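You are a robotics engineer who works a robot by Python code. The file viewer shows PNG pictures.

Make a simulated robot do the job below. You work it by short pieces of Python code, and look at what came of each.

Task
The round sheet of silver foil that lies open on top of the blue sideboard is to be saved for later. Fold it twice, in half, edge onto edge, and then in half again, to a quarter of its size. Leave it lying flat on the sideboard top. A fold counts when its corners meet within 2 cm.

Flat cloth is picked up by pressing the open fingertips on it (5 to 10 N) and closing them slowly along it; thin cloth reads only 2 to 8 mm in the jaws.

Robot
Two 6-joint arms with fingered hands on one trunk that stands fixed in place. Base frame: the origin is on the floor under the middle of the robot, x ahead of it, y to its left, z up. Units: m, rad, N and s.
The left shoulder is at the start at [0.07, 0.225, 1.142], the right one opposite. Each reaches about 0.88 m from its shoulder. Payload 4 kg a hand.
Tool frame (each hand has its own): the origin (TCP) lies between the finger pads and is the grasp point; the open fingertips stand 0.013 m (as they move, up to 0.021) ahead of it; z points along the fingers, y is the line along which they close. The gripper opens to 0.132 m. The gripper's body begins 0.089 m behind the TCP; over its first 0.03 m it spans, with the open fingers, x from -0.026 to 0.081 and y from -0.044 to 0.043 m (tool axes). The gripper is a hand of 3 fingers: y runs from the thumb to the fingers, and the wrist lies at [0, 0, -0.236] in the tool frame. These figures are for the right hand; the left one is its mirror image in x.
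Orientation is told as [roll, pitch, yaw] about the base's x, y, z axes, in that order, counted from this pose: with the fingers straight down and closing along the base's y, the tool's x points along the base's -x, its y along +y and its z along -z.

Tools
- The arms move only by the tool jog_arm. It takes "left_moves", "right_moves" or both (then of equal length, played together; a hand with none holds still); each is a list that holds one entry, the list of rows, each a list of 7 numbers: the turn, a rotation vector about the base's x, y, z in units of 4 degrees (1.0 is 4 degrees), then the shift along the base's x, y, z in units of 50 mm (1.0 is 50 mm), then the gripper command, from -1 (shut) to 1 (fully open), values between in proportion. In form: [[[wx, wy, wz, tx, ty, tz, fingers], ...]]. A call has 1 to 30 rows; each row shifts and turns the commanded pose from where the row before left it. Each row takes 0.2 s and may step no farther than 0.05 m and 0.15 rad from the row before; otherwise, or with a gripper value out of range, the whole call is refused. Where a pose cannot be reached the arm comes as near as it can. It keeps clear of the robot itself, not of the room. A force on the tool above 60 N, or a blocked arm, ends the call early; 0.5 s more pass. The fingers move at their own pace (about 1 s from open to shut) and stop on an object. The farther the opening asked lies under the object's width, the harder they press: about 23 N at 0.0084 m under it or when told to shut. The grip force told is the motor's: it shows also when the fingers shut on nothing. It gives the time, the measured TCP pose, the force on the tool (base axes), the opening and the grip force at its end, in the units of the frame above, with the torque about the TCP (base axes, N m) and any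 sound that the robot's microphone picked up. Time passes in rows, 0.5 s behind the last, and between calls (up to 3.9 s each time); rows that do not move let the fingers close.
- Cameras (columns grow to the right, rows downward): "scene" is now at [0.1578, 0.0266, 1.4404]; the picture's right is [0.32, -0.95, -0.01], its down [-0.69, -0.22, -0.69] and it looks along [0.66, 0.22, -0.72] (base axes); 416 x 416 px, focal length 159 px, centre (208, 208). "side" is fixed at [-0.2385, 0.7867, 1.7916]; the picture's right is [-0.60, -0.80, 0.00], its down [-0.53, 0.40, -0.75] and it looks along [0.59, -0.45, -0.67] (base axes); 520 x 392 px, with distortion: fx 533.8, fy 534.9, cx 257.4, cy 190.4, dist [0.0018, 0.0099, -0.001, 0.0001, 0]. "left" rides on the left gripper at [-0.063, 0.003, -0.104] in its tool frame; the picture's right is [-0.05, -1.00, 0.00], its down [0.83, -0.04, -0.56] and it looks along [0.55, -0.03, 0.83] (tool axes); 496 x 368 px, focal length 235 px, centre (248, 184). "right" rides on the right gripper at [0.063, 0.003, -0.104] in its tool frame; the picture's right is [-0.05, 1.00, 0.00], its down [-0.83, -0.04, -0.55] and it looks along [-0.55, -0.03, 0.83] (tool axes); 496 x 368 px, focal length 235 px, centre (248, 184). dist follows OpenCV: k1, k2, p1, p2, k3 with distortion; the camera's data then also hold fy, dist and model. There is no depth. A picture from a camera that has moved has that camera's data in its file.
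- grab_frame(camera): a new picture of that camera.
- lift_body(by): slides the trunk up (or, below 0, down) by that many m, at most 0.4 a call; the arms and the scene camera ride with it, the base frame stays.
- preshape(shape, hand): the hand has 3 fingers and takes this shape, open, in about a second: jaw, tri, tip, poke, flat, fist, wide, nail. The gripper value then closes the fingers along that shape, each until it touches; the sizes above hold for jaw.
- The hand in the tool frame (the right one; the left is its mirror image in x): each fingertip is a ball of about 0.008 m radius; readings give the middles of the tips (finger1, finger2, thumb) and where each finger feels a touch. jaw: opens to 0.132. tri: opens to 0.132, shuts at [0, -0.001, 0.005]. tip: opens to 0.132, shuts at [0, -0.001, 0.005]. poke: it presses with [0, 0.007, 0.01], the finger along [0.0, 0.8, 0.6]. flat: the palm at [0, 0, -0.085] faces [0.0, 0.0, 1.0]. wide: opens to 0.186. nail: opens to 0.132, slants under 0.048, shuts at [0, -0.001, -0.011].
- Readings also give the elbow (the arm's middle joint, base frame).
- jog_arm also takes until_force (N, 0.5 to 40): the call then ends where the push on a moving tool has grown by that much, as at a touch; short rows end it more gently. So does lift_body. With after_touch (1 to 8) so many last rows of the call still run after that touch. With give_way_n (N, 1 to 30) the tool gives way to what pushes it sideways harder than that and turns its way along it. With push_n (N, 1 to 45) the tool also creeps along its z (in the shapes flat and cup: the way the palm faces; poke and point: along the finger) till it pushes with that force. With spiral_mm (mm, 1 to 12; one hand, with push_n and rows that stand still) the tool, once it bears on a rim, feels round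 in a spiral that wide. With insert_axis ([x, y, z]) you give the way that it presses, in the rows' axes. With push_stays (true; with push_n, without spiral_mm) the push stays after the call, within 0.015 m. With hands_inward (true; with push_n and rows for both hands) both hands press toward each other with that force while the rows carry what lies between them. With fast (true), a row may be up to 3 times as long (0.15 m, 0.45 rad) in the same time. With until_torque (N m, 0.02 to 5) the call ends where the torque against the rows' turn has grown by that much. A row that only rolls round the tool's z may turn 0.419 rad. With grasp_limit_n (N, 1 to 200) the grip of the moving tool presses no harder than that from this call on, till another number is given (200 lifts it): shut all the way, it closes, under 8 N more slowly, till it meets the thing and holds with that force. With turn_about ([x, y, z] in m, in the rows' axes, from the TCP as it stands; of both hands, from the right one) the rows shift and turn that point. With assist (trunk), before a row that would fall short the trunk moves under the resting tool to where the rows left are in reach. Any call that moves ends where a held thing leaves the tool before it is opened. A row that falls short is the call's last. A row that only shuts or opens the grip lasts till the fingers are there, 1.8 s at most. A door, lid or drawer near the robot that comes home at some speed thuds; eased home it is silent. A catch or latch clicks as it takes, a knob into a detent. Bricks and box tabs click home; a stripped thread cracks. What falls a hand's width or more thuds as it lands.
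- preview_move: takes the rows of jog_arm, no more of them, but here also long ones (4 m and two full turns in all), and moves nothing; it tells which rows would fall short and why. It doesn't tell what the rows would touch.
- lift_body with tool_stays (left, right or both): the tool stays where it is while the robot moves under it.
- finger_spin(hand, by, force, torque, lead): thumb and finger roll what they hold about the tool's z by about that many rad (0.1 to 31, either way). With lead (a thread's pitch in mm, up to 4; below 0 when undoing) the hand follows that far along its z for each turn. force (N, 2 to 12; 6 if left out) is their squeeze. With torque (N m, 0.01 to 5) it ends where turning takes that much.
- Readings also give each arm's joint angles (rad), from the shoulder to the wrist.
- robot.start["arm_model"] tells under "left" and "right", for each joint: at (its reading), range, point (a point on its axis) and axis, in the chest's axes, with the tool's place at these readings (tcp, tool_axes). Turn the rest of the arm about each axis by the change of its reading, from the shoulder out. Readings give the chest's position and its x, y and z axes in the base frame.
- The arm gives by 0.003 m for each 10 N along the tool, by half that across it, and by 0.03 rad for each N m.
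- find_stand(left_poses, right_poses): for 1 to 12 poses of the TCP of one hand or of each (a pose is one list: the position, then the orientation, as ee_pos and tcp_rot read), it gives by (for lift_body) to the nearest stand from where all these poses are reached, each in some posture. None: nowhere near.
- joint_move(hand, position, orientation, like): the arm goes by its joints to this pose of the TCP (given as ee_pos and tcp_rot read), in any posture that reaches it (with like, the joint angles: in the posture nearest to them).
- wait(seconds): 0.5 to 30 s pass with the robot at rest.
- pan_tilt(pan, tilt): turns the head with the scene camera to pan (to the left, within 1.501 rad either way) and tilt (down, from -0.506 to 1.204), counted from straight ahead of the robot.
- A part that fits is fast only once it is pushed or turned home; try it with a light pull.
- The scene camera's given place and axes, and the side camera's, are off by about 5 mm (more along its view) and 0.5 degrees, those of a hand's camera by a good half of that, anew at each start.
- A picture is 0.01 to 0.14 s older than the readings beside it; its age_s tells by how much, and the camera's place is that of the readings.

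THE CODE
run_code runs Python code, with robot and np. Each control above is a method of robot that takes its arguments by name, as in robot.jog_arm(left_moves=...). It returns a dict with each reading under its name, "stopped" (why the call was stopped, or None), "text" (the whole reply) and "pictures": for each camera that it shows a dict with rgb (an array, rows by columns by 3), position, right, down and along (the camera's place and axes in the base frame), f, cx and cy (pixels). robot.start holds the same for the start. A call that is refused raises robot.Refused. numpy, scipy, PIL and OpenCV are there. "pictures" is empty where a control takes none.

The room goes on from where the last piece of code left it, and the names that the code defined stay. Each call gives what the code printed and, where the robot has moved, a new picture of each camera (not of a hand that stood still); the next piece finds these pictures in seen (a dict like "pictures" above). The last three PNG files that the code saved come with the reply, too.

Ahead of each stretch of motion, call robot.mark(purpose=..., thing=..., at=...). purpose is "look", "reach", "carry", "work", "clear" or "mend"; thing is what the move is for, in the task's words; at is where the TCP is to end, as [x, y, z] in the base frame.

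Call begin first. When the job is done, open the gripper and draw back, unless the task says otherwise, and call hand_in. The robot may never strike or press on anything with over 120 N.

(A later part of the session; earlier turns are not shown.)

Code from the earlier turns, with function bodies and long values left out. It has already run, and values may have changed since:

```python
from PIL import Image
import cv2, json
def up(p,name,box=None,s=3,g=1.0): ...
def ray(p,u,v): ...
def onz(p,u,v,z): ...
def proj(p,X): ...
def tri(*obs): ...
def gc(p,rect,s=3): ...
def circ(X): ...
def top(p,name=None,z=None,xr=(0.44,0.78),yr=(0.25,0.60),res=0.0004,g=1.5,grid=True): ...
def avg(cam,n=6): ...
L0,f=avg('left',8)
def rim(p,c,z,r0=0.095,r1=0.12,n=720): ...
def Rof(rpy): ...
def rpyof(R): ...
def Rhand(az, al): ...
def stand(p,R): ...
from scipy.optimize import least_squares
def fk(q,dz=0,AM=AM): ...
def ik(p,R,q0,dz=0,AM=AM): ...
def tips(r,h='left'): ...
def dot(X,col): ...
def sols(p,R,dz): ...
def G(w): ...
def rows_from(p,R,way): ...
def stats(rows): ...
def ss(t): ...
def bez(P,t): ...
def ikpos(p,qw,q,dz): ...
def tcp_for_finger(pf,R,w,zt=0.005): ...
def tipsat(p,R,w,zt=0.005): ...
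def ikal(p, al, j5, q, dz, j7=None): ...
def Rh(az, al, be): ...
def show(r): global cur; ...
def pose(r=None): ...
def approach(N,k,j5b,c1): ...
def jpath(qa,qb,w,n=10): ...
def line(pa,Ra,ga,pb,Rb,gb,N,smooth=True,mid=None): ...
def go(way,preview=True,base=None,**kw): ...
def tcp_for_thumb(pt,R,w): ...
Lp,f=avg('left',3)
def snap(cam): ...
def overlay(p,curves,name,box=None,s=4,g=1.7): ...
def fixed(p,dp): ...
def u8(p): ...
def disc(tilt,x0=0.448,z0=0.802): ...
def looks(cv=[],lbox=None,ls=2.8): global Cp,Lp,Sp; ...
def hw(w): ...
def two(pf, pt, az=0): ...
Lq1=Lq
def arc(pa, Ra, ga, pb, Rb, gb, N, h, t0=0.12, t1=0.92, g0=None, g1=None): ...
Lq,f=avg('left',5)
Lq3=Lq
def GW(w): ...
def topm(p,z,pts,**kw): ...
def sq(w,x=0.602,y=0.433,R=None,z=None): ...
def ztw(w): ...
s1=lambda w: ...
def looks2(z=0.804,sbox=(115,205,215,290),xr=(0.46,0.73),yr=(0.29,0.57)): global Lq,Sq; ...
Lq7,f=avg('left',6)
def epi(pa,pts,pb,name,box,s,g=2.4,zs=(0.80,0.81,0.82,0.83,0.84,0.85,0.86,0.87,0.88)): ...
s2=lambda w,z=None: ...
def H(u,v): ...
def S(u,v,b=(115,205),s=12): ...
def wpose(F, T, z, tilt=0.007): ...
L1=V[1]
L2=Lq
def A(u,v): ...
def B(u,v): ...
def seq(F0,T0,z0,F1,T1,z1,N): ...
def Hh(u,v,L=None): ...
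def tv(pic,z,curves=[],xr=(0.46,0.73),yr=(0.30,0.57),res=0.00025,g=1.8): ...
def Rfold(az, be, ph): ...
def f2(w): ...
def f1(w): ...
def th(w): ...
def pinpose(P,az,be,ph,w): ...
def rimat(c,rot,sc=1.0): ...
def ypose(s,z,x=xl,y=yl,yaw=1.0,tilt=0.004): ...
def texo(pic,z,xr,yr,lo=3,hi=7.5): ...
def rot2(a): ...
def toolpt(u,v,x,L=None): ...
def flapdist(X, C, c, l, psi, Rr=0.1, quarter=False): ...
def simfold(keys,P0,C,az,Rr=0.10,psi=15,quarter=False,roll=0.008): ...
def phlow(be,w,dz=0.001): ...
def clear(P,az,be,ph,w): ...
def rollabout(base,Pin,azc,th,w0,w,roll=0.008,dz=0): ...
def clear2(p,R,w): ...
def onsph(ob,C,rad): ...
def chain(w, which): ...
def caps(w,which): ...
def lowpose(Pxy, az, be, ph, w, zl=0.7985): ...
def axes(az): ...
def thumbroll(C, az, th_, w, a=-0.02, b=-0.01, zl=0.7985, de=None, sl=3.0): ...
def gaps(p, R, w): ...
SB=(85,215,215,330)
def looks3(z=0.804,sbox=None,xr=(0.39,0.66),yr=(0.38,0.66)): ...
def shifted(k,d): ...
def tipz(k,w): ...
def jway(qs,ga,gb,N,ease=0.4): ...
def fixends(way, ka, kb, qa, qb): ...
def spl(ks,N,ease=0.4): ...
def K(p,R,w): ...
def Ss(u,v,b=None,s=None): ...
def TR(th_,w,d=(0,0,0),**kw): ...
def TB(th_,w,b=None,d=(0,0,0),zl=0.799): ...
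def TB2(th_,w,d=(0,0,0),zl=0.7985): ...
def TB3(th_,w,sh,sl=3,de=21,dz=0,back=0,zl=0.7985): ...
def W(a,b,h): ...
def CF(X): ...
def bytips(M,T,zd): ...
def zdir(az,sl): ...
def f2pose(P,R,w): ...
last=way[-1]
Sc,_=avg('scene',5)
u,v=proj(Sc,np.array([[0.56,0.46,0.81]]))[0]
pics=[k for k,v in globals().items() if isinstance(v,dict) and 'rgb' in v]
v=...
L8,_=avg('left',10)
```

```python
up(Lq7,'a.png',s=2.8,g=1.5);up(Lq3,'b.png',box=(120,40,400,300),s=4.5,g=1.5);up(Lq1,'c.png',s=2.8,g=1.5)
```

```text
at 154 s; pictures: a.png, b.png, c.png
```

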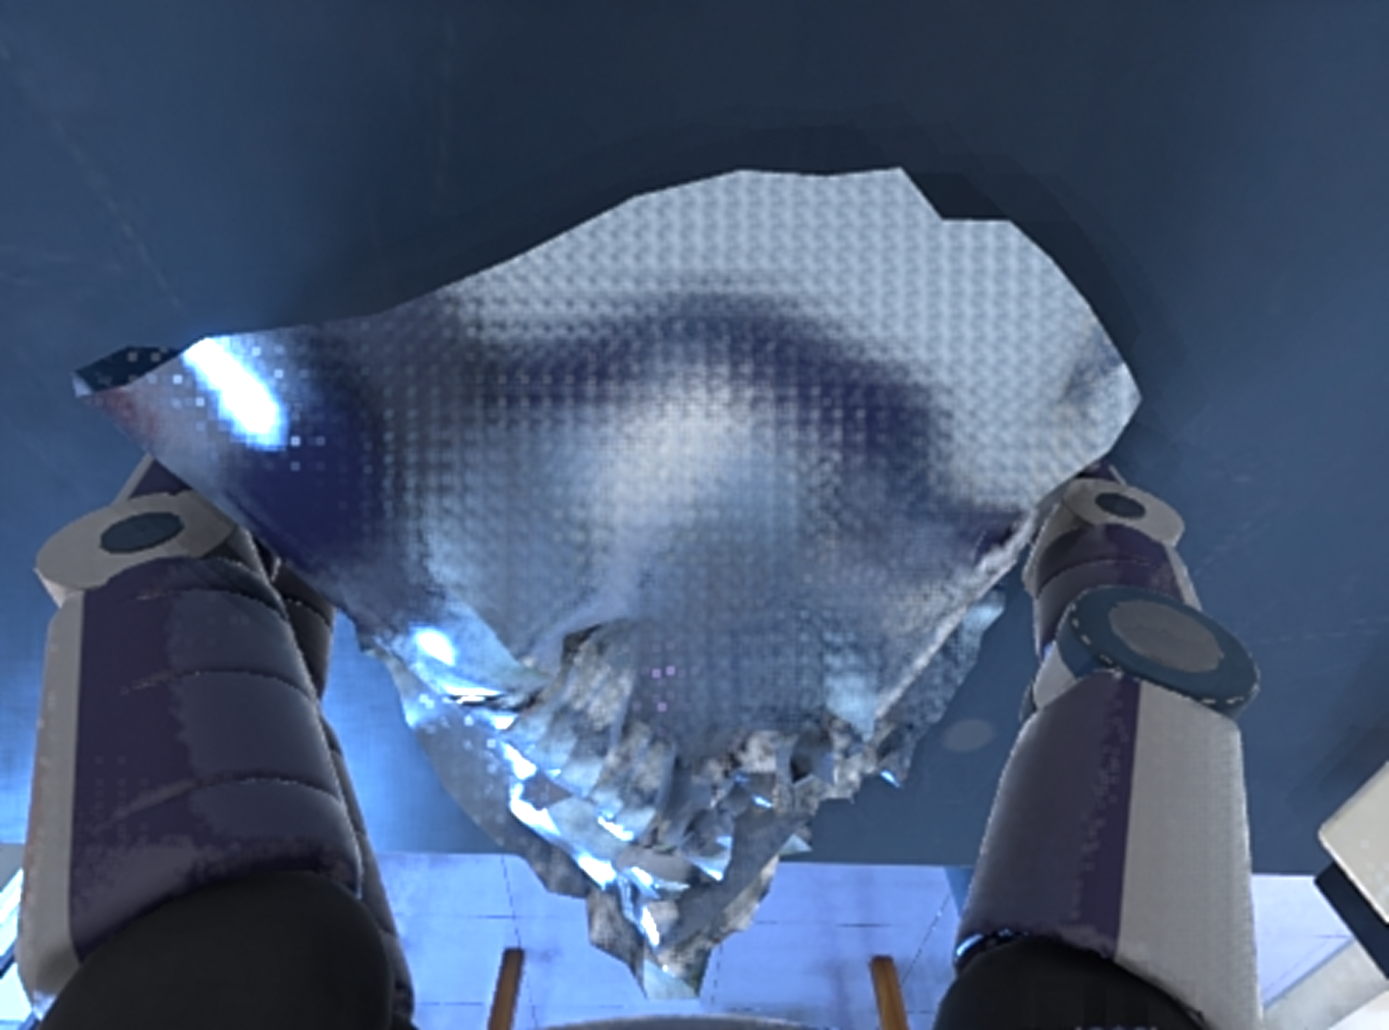

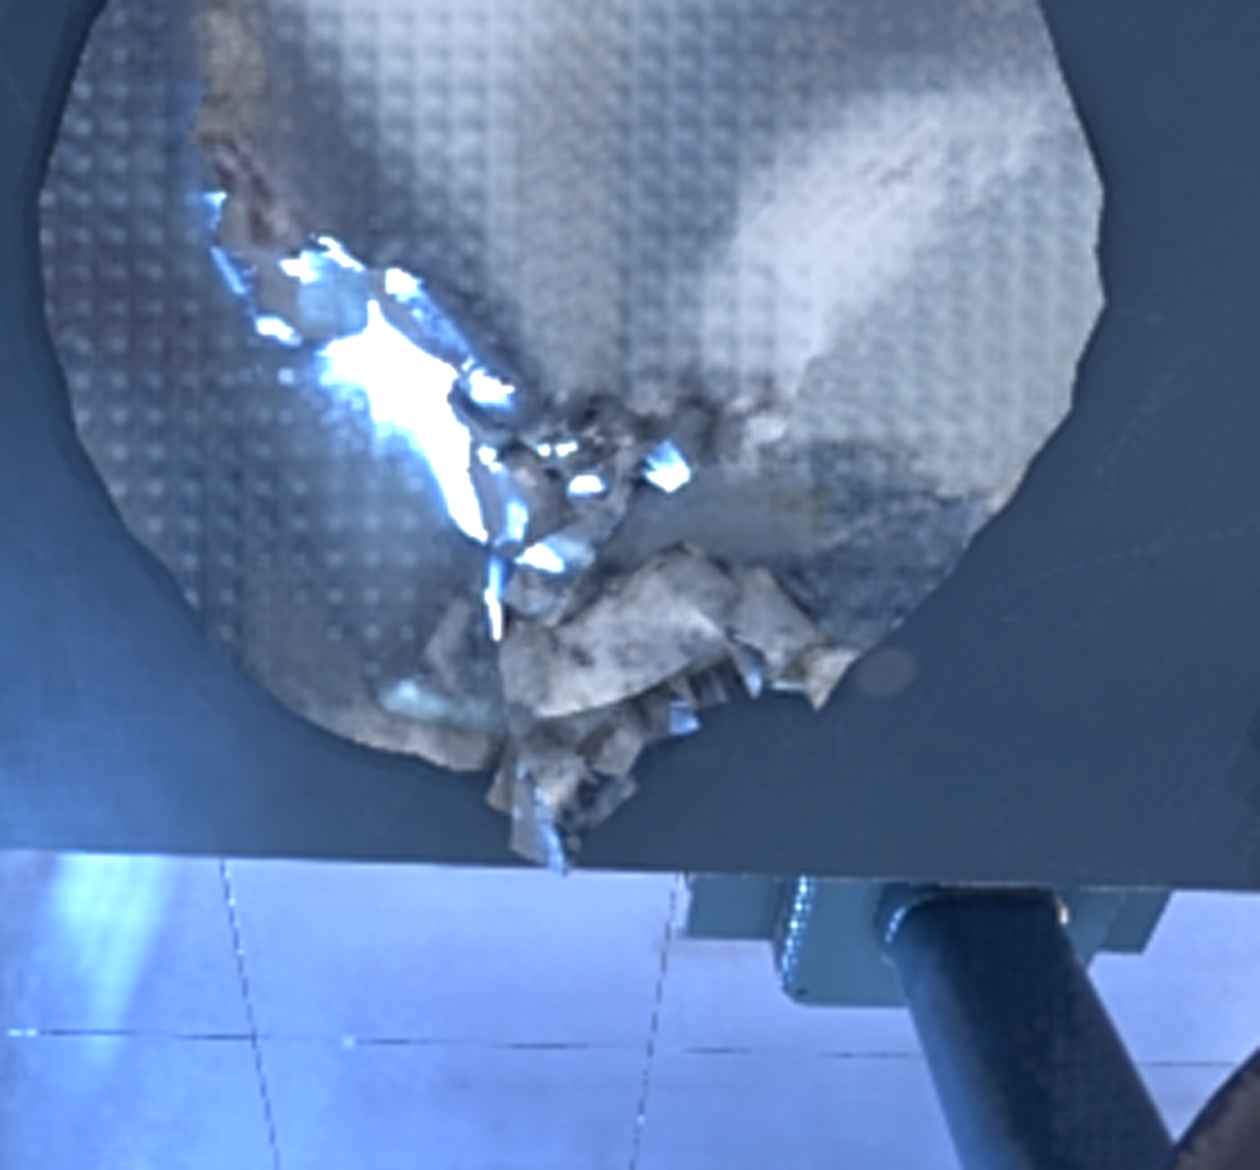

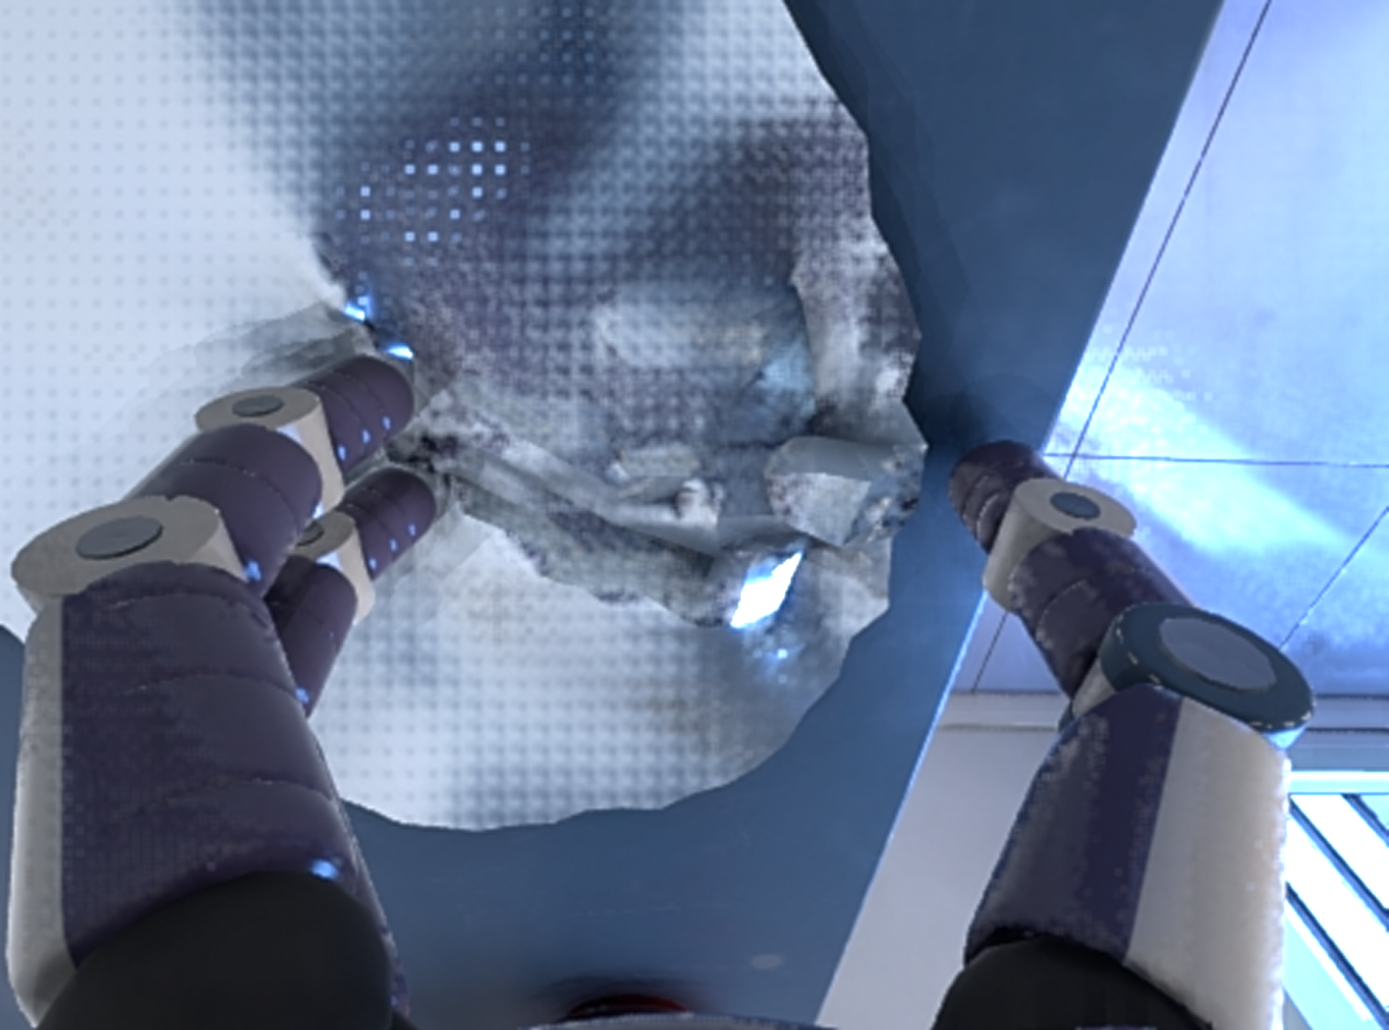

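```python
def tipw(k):
    p,R,g=k;w=Wof(g);return np.array([p+R@f(w) for f in (f1,f2,th)])
ws=np.linspace(0,0.186,200);gs=[GW(w) for w in ws]
def Wof(g): return float(np.interp(g,gs,ws))
def two(F,T,be=44,dz=0.0,zf=0.811):
    # slanted hand: lower finger's tip over F, thumb's tip over T, finger tip centre at zf, thumb dz higher
    from scipy.optimize import least_squares
    F=np.r_[F[:2],zf];T=np.r_[T[:2],zf+dz];d=F-T
    def res(x):
        return Rfold(x[0],be,x[1])@(f2(x[2])-th(x[2]))-d
    s=least_squares(res,[np.degrees(np.arctan2(d[1],d[0]))-90,0,np.linalg.norm(d)-0.017],x_scale=[50,50,0.05]).x
    R=Rfold(s[0],be,s[1]);two.s=s
    return F-R@f2(s[2]),R,GW(s[2])
F0=tipw(last)[1];print(tipw(last).round(4))
T0=np.array([0.5455,0.398])
k1=two(F0,(0.570,0.385),dz=0.026,zf=0.817);print(two.s)
k2=two(F0,T0,dz=0.016,zf=0.816);print(two.s)
k3=two(F0,T0,dz=0.0,zf=0.815);print(two.s)
way=spl([last,k1,k2,k3],14)
q=np.array(cur['left_joint angles'])
for k in way[::2]+[way[-1]]:
    print(tipw(k)[1:].round(3).tolist(),gaps(k[0],k[1],Wof(k[2])))
rows=rows_from(*last[:2],way);print(stats(rows),robot.preview_move(left_moves=[rows])['text'][:200])
```

```text
[[0.5815 0.46   0.8325]
 [0.5649 0.4547 0.816 ]
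 [0.5881 0.3688 0.8376]]
[-2.36895417 13.5057744   0.0566273 ]
[-26.515786     6.60476656   0.04390132]
[-26.51578611  -8.76038679   0.04176199]
[[0.565, 0.455, 0.816], [0.584, 0.372, 0.839]] ([0.025, 0.008, 0.075, 0.073, 0.127, 0.107], 0.103)
[[0.565, 0.455, 0.817], [0.575, 0.38, 0.842]] ([0.025, 0.009, 0.078, 0.072, 0.126, 0.107], 0.114)
[[0.565, 0.456, 0.817], [0.564, 0.388, 0.843]] ([0.025, 0.009, 0.079, 0.07, 0.124, 0.107], 0.127)
[[0.565, 0.456, 0.817], [0.554, 0.393, 0.841]] ([0.025, 0.009, 0.077, 0.07, 0.124, 0.105], 0.138)
[[0.565, 0.455, 0.816], [0.546, 0.397, 0.834]] ([0.025, 0.008, 0.07, 0.071, 0.125, 0.104], 0.142)
[[0.565, 0.455, 0.816], [0.545, 0.398, 0.826]] ([0.025, 0.008, 0.06, 0.073, 0.127, 0.102], 0.139)
[[0.565, 0.455, 0.815], [0.545, 0.398, 0.818]] ([0.024, 0.008, 0.05, 0.065, 0.119, 0.098], 0.128)
[[0.565, 0.455, 0.815], [0.546, 0.398, 0.815]] ([0.024, 0.007, 0.046, 0.061, 0.115, 0.096], 0.122)
n 14 max turn 0.092 max step 0.0034 every row is in reach
left fingertips at the last pose, as now bent (base frame): [[0.586, 0.459, 0.835], [0.572, 0.469, 0.818], [0.538, 0.385, 0.813]]
at 154 s; pictures: scene, side
```

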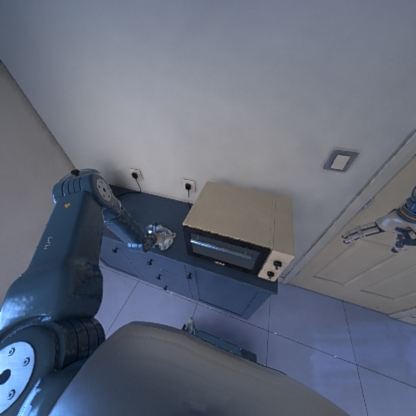

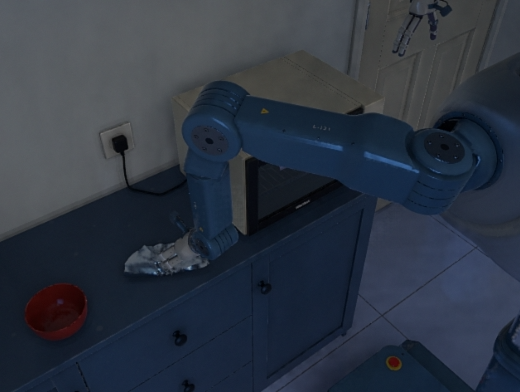

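```python
robot.mark(purpose='work',thing='silver foil (first fold)',at=[round(float(x),3) for x in k3[0]])
k4=two(F0,T0,dz=0.0,zf=0.8105)
way=spl([last,k1,k2,k3],12)+[two(F0,T0,zf=0.8125),k4,k4,k4]
r=go(way,base=last[:2]);last=way[-1]
looks3(xr=(0.44,0.71),yr=(0.33,0.60))
```

```text
stopped: None
time 157.5; ee_pos [0.5561, 0.4262, 0.8185]; tcp_rot [0.204, -0.759, -0.604]; wrist_force [-0.5, -1.0, 2.0]; torque [-0.03, 0.0, 0.01]; width 0.0428; grasp_force 0.0; fingertips [[-0.0122, 0.0288, 0.0059], [0.0117, 0.0284, 0.0053], [0.0, -0.0296, 0.0043]]; joint angles [1.745, 0.785, 0.0, 1.559, -1.175, 0.63, 1.461]; chest position [0.0249, 0.0002, 1.292]
tips [[0.58, 0.4454, 0.8269], [0.5652, 0.455, 0.8109], [0.5459, 0.3991, 0.8111]]
  > left_mean force: [-0.18, -0.17, 2.51]
  > left_touch: [-, -, [0.0054, -0.0339, 0.0139]]
  > left joints allow a turn about the tool's z of: [4.538, -1.396]
at 157 s; pictures: scene, left, side, a.png, b.png, c.png
```

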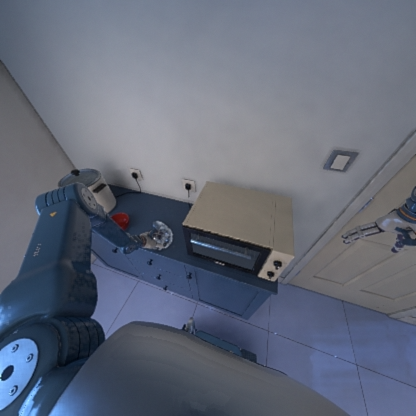

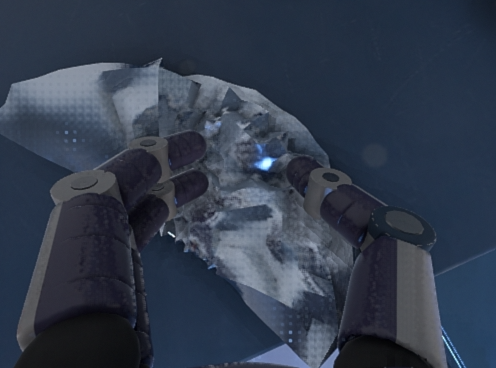

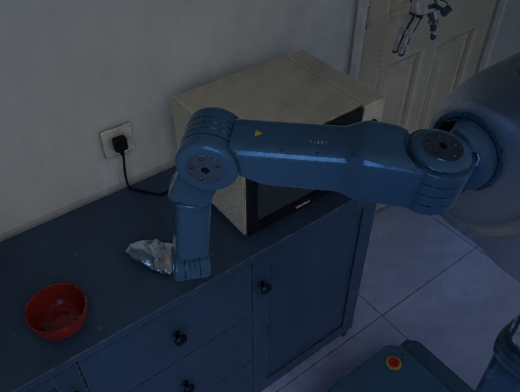

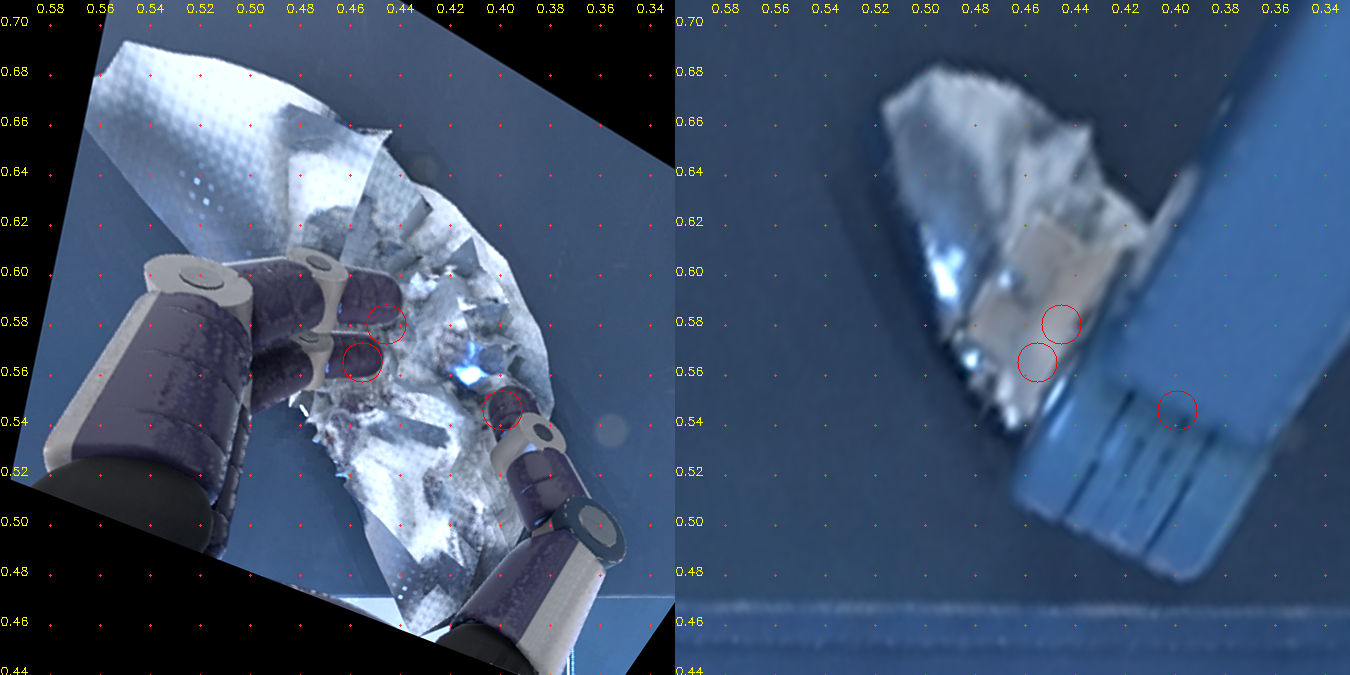

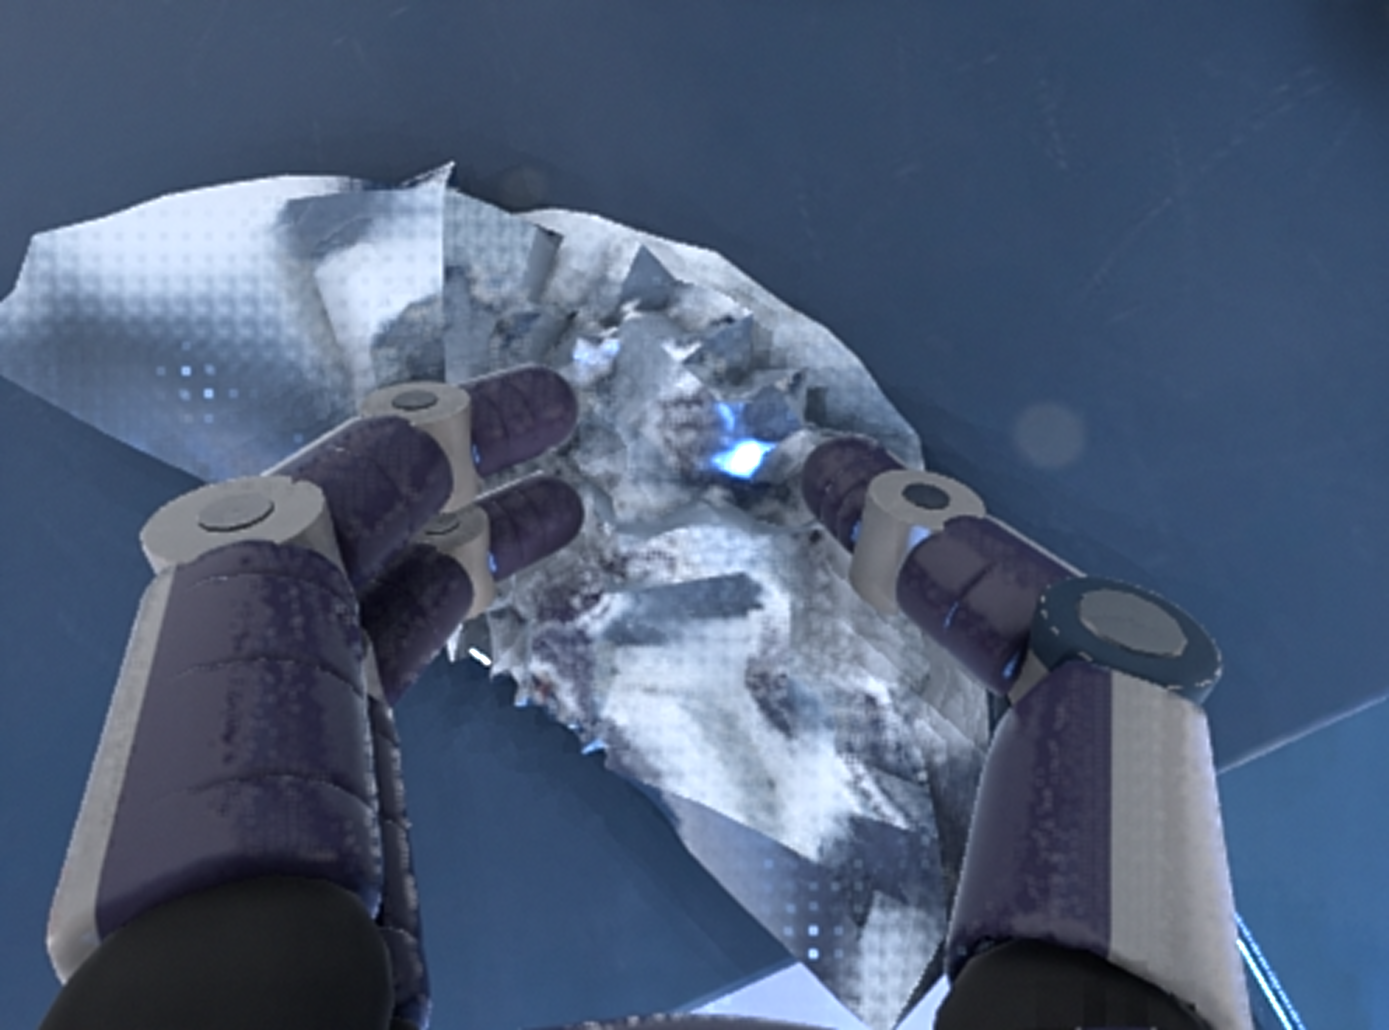

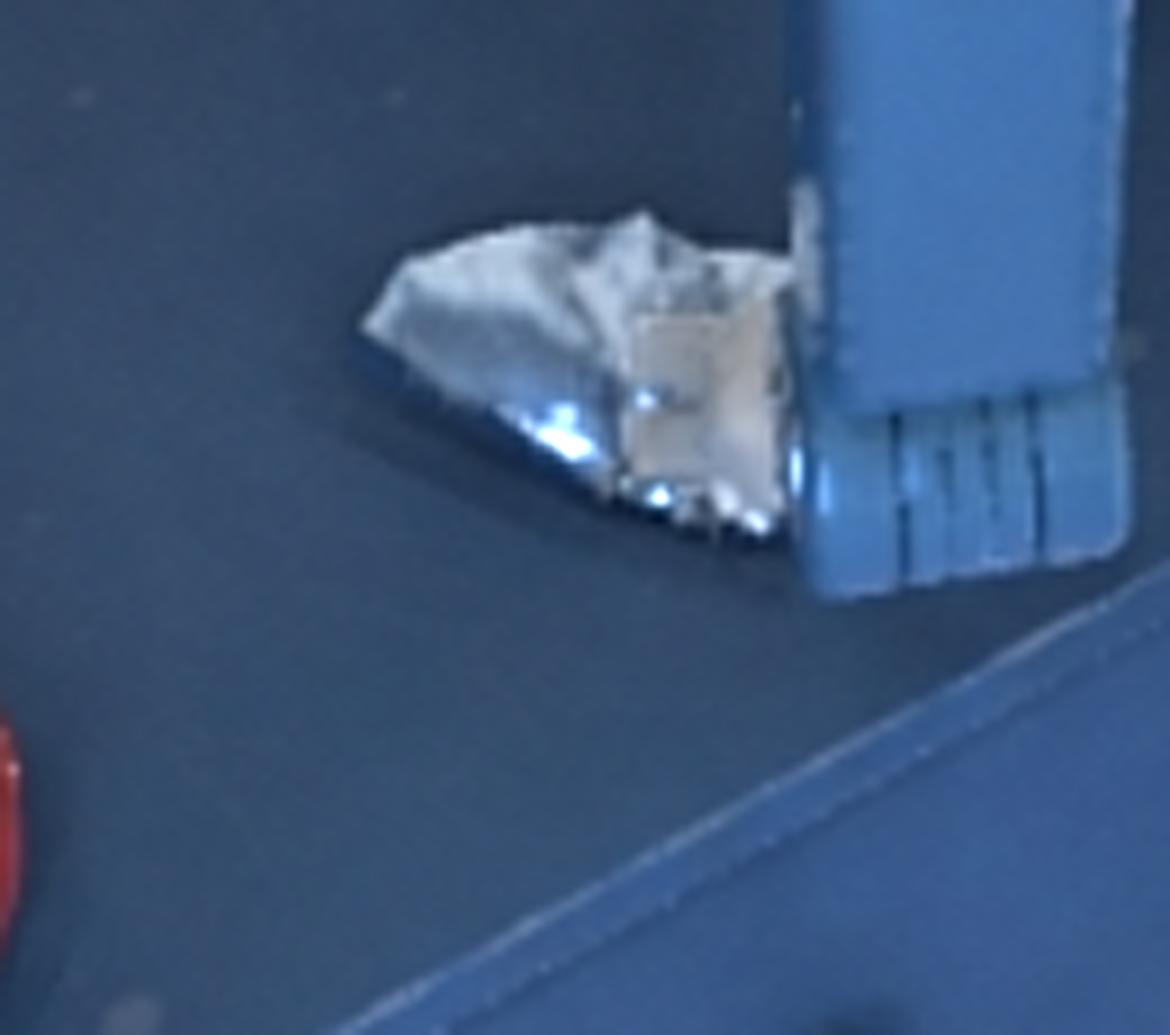

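```python
def fitc(P,R=0.105,c0=None):
    P=np.array(P)[:,:2];s=least_squares(lambda c:np.linalg.norm(P-c,axis=1)-R,c0 if c0 is not None else [0.54,0.475]);return s.x,s.fun.round(4)
def pol(X,c): d=np.array(X[:2])-c;return round(float(np.linalg.norm(d)),4),round(float(np.degrees(np.arctan2(d[1],d[0]))),1)
low=[onz(*Hh(*a),0.805) for a in [(540,210),(600,213),(715,255),(830,335),(918,440),(985,690)]]
print(np.round(low,4));c,e=fitc(low);print(c,e,[pol(x,c) for x in low])
for nm,a,b in [('163',(453,163),(645,212)),('far1',(33,236),(408,260)),('far2',(0,310),(362,325))]:
    X,e=tri(Hh(*a),Ss(*b));print(nm,X.round(4),np.round(e,4),pol(X,c))
for nm,a in [('pl',(560,235)),('u4',(642,245)),('u3',(750,315)),('u2',(805,372)),('u1',(925,770)),('near',(895,1020)),('cr1',(452,655)),('cr2',(605,768)),('cr3',(690,850))]:
    print(nm,[(onz(*Hh(*a),z).round(3).tolist(),pol(onz(*Hh(*a),z),c)) for z in (0.81,0.825)])
Sc,_=avg('scene',5);up(Sc,'d.png',box=(125,205,195,275),s=12,g=1.6)
```

```text
[[0.6343 0.4292 0.805 ]
 [0.6267 0.417  0.805 ]
 [0.6046 0.3982 0.805 ]
 [0.5762 0.3845 0.805 ]
 [0.548  0.3792 0.805 ]
 [0.4999 0.3909 0.805 ]]
[0.54584714 0.48485637] [-0.0005  0.0006 -0.0003 -0.0002  0.0007 -0.0004] [(0.1045, -32.2), (0.1056, -40.0), (0.1047, -55.9), (0.1048, -73.1), (0.1057, -88.9), (0.1046, -116.1)]
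163 [0.6418 0.4409 0.8212] [0.0012 0.0012] (0.1055, -24.6)
far1 [0.6403 0.5091 0.8475] [0.0016 0.0016] (0.0975, 14.4)
far2 [0.6369 0.5263 0.8388] [0. 0.] (0.1001, 24.5)
pl [([0.622, 0.427, 0.81], (0.0956, -37.0)), ([0.611, 0.427, 0.825], (0.087, -41.9))]
u4 [([0.611, 0.412, 0.81], (0.0978, -48.1)), ([0.601, 0.413, 0.825], (0.0902, -52.4))]
u3 [([0.586, 0.398, 0.81], (0.0952, -65.2)), ([0.578, 0.401, 0.825], (0.0896, -68.7))]
u2 [([0.569, 0.394, 0.81], (0.0939, -75.5)), ([0.564, 0.397, 0.825], (0.0893, -78.2))]
u1 [([0.493, 0.408, 0.81], (0.0933, -124.6)), ([0.497, 0.41, 0.825], (0.0897, -123.3))]
near [([0.46, 0.431, 0.81], (0.1015, -148.0)), ([0.467, 0.43, 0.825], (0.0956, -145.1))]
cr1 [([0.547, 0.481, 0.81], (0.0041, -66.2)), ([0.545, 0.474, 0.825], (0.0107, -96.0))]
cr2 [([0.516, 0.461, 0.81], (0.0383, -141.5)), ([0.517, 0.457, 0.825], (0.0405, -135.6))]
cr3 [([0.497, 0.452, 0.81], (0.0589, -146.2)), ([0.5, 0.449, 0.825], (0.0583, -141.6))]
at 157 s; pictures: d.png
```

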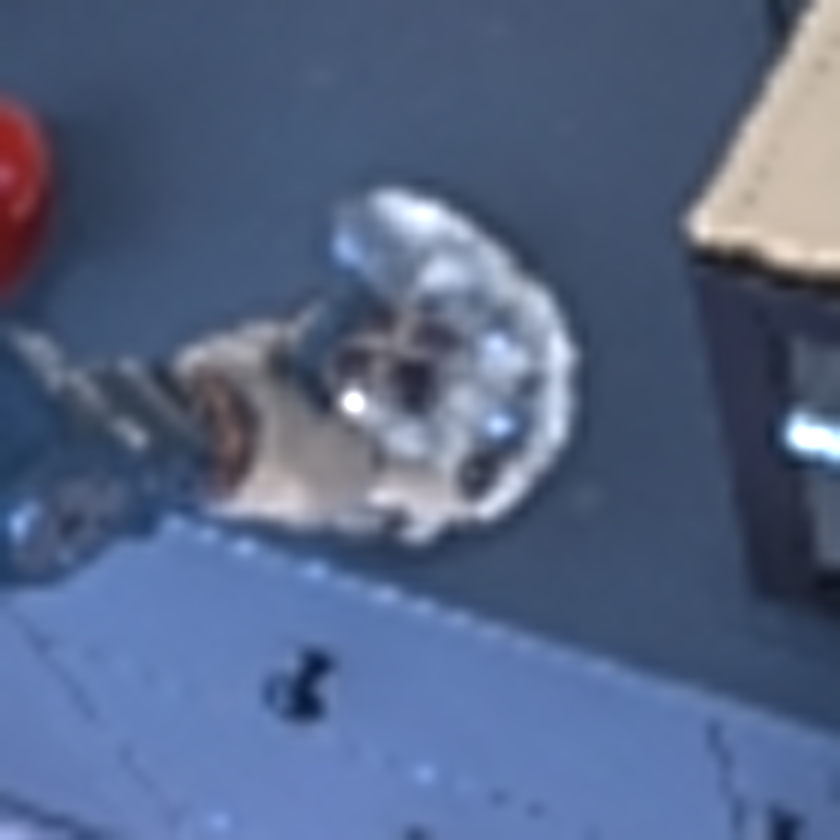

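```python
C1=c.copy();n1=np.array([np.cos(np.radians(-58)),np.sin(np.radians(-58))])
F0=tipw(last)[1][:2];T0=tipw(last)[2][:2]
def mv(P,de,out): return C1+rot2(de)@(P-C1)+out*n1
way=[two(F0,T0,zf=0.8092,dz=0.0005)]
for s in np.linspace(0,1,7)[1:]:
    way.append(two(mv(F0,-11*s,0.005*s),mv(T0,-11*s,0.005*s),zf=0.8092,dz=0.0005))
way+=[way[-1]]*2;print(two.s)
robot.mark(purpose='work',thing='silver foil (edge onto edge)',at=[round(float(x),3) for x in way[-1][0]])
La=Lq
r=go(way,base=last[:2]);last=way[-1]
looks3(xr=(0.43,0.70),yr=(0.33,0.60))
```

```text
[-37.51578611  -8.27824928   0.04176412]
stopped: None
time 159.3; ee_pos [0.5461, 0.4209, 0.8186]; tcp_rot [0.194, -0.763, -0.783]; wrist_force [0.5, 0.9, 4.5]; torque [-0.08, 0.01, 0.05]; width 0.0418; grasp_force 0.0; fingertips [[-0.0122, 0.0288, 0.0059], [0.0117, 0.0284, 0.0053], [0.0, -0.0296, 0.0043]]; joint angles [1.728, 0.817, 0.0, 1.478, -1.525, 0.654, 1.632]; chest position [0.0247, -0.0001, 1.292]
tips [[0.5732, 0.4354, 0.8269], [0.5604, 0.4475, 0.8107], [0.5311, 0.3961, 0.8114]]
  > left_mean force: [1.34, 0.07, 3.17]
  > left_touch: [-, -, [0.0044, -0.0347, 0.0135]]
  > left joints allow a turn about the tool's z of: [4.712, -1.222]
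at 159 s; pictures: scene, left, side, a.png, b.png, c.png
```

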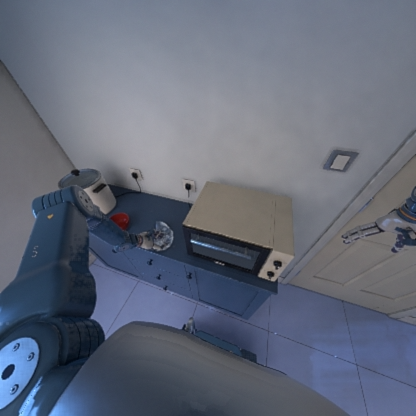

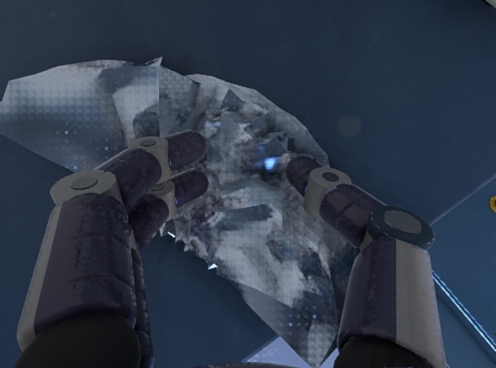

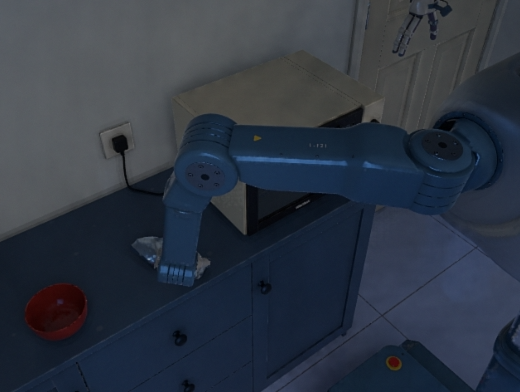

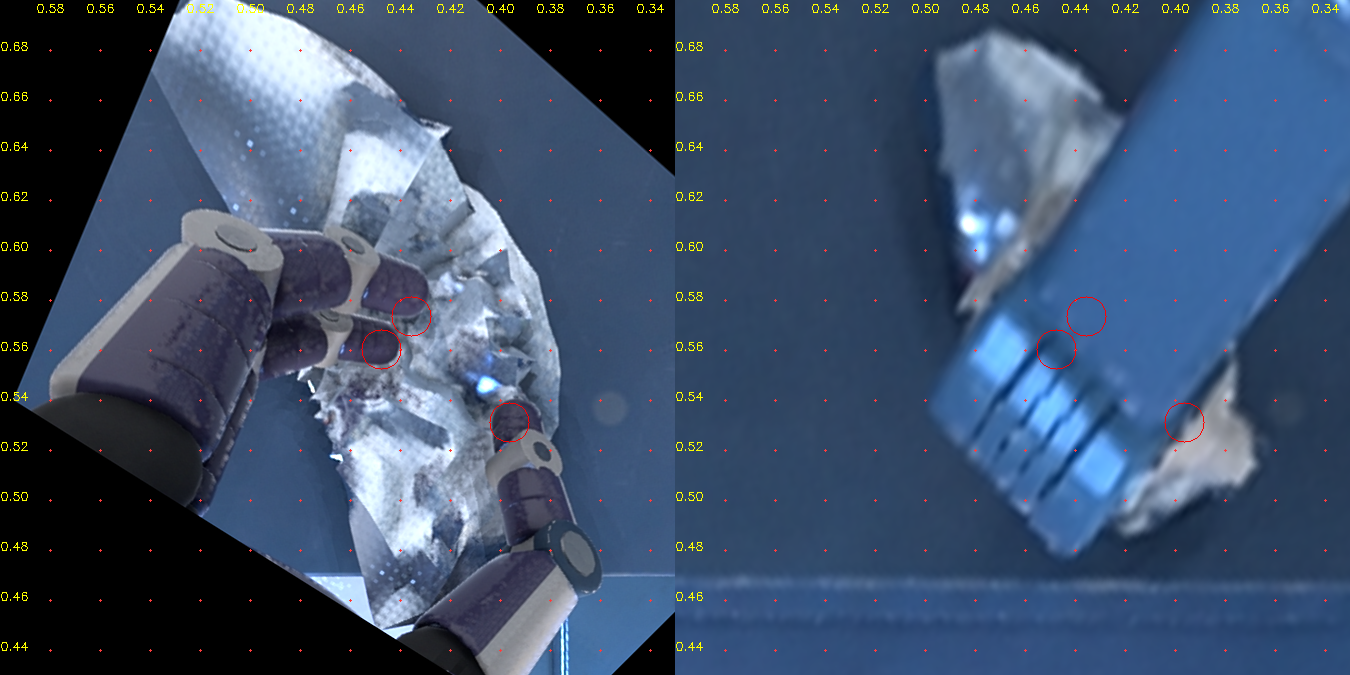

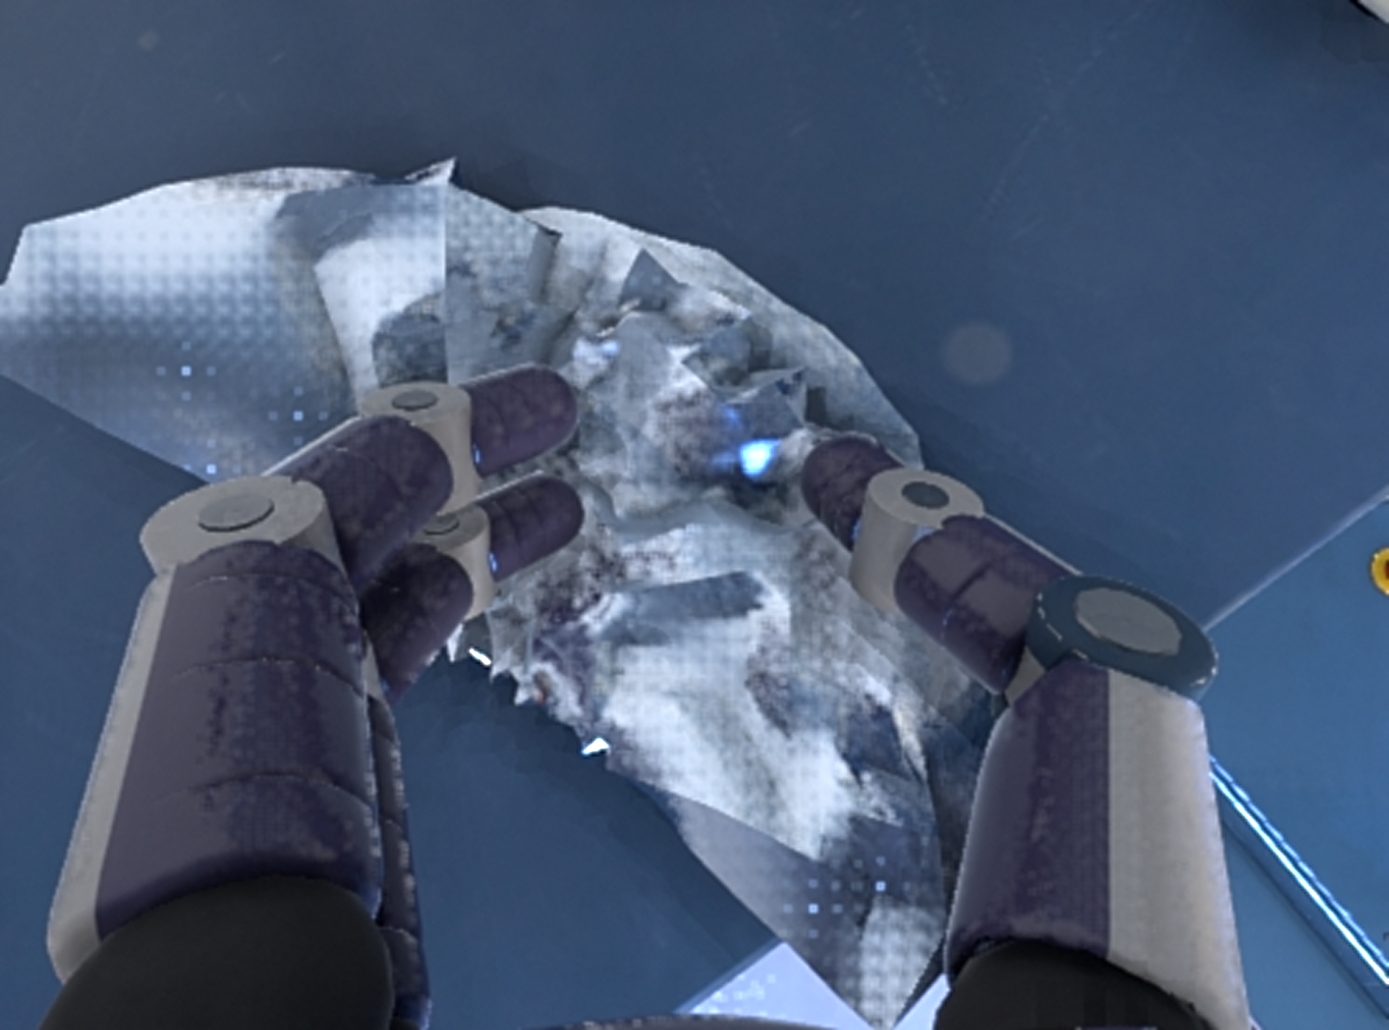

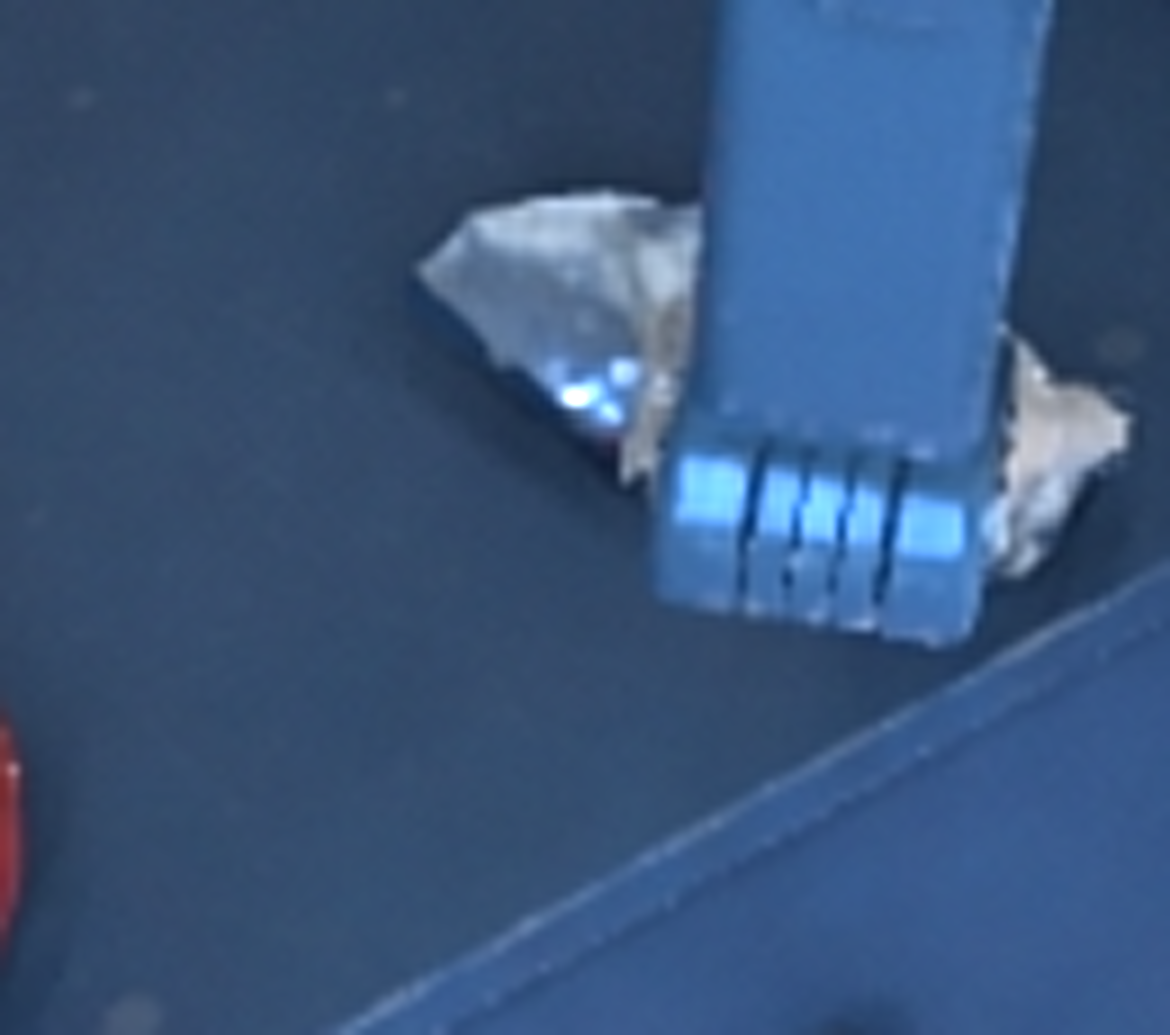

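```python
ims=[]
for P in (L0,L1,L2,Lp):
    ims.append(np.clip(np.asarray(P['rgb']).astype(np.float32)*1.5,0,255).astype(np.uint8))
Image.fromarray(cv2.resize(np.vstack([np.hstack(ims[:2]),np.hstack(ims[2:])]),None,fx=1.4,fy=1.4,interpolation=cv2.INTER_CUBIC)).save('a.png')
L8,_=avg('left',10)
up(L8,'b.png',box=(130,45,340,220),s=6,g=1.7)
```

```text
at 159 s; pictures: a.png, b.png
```

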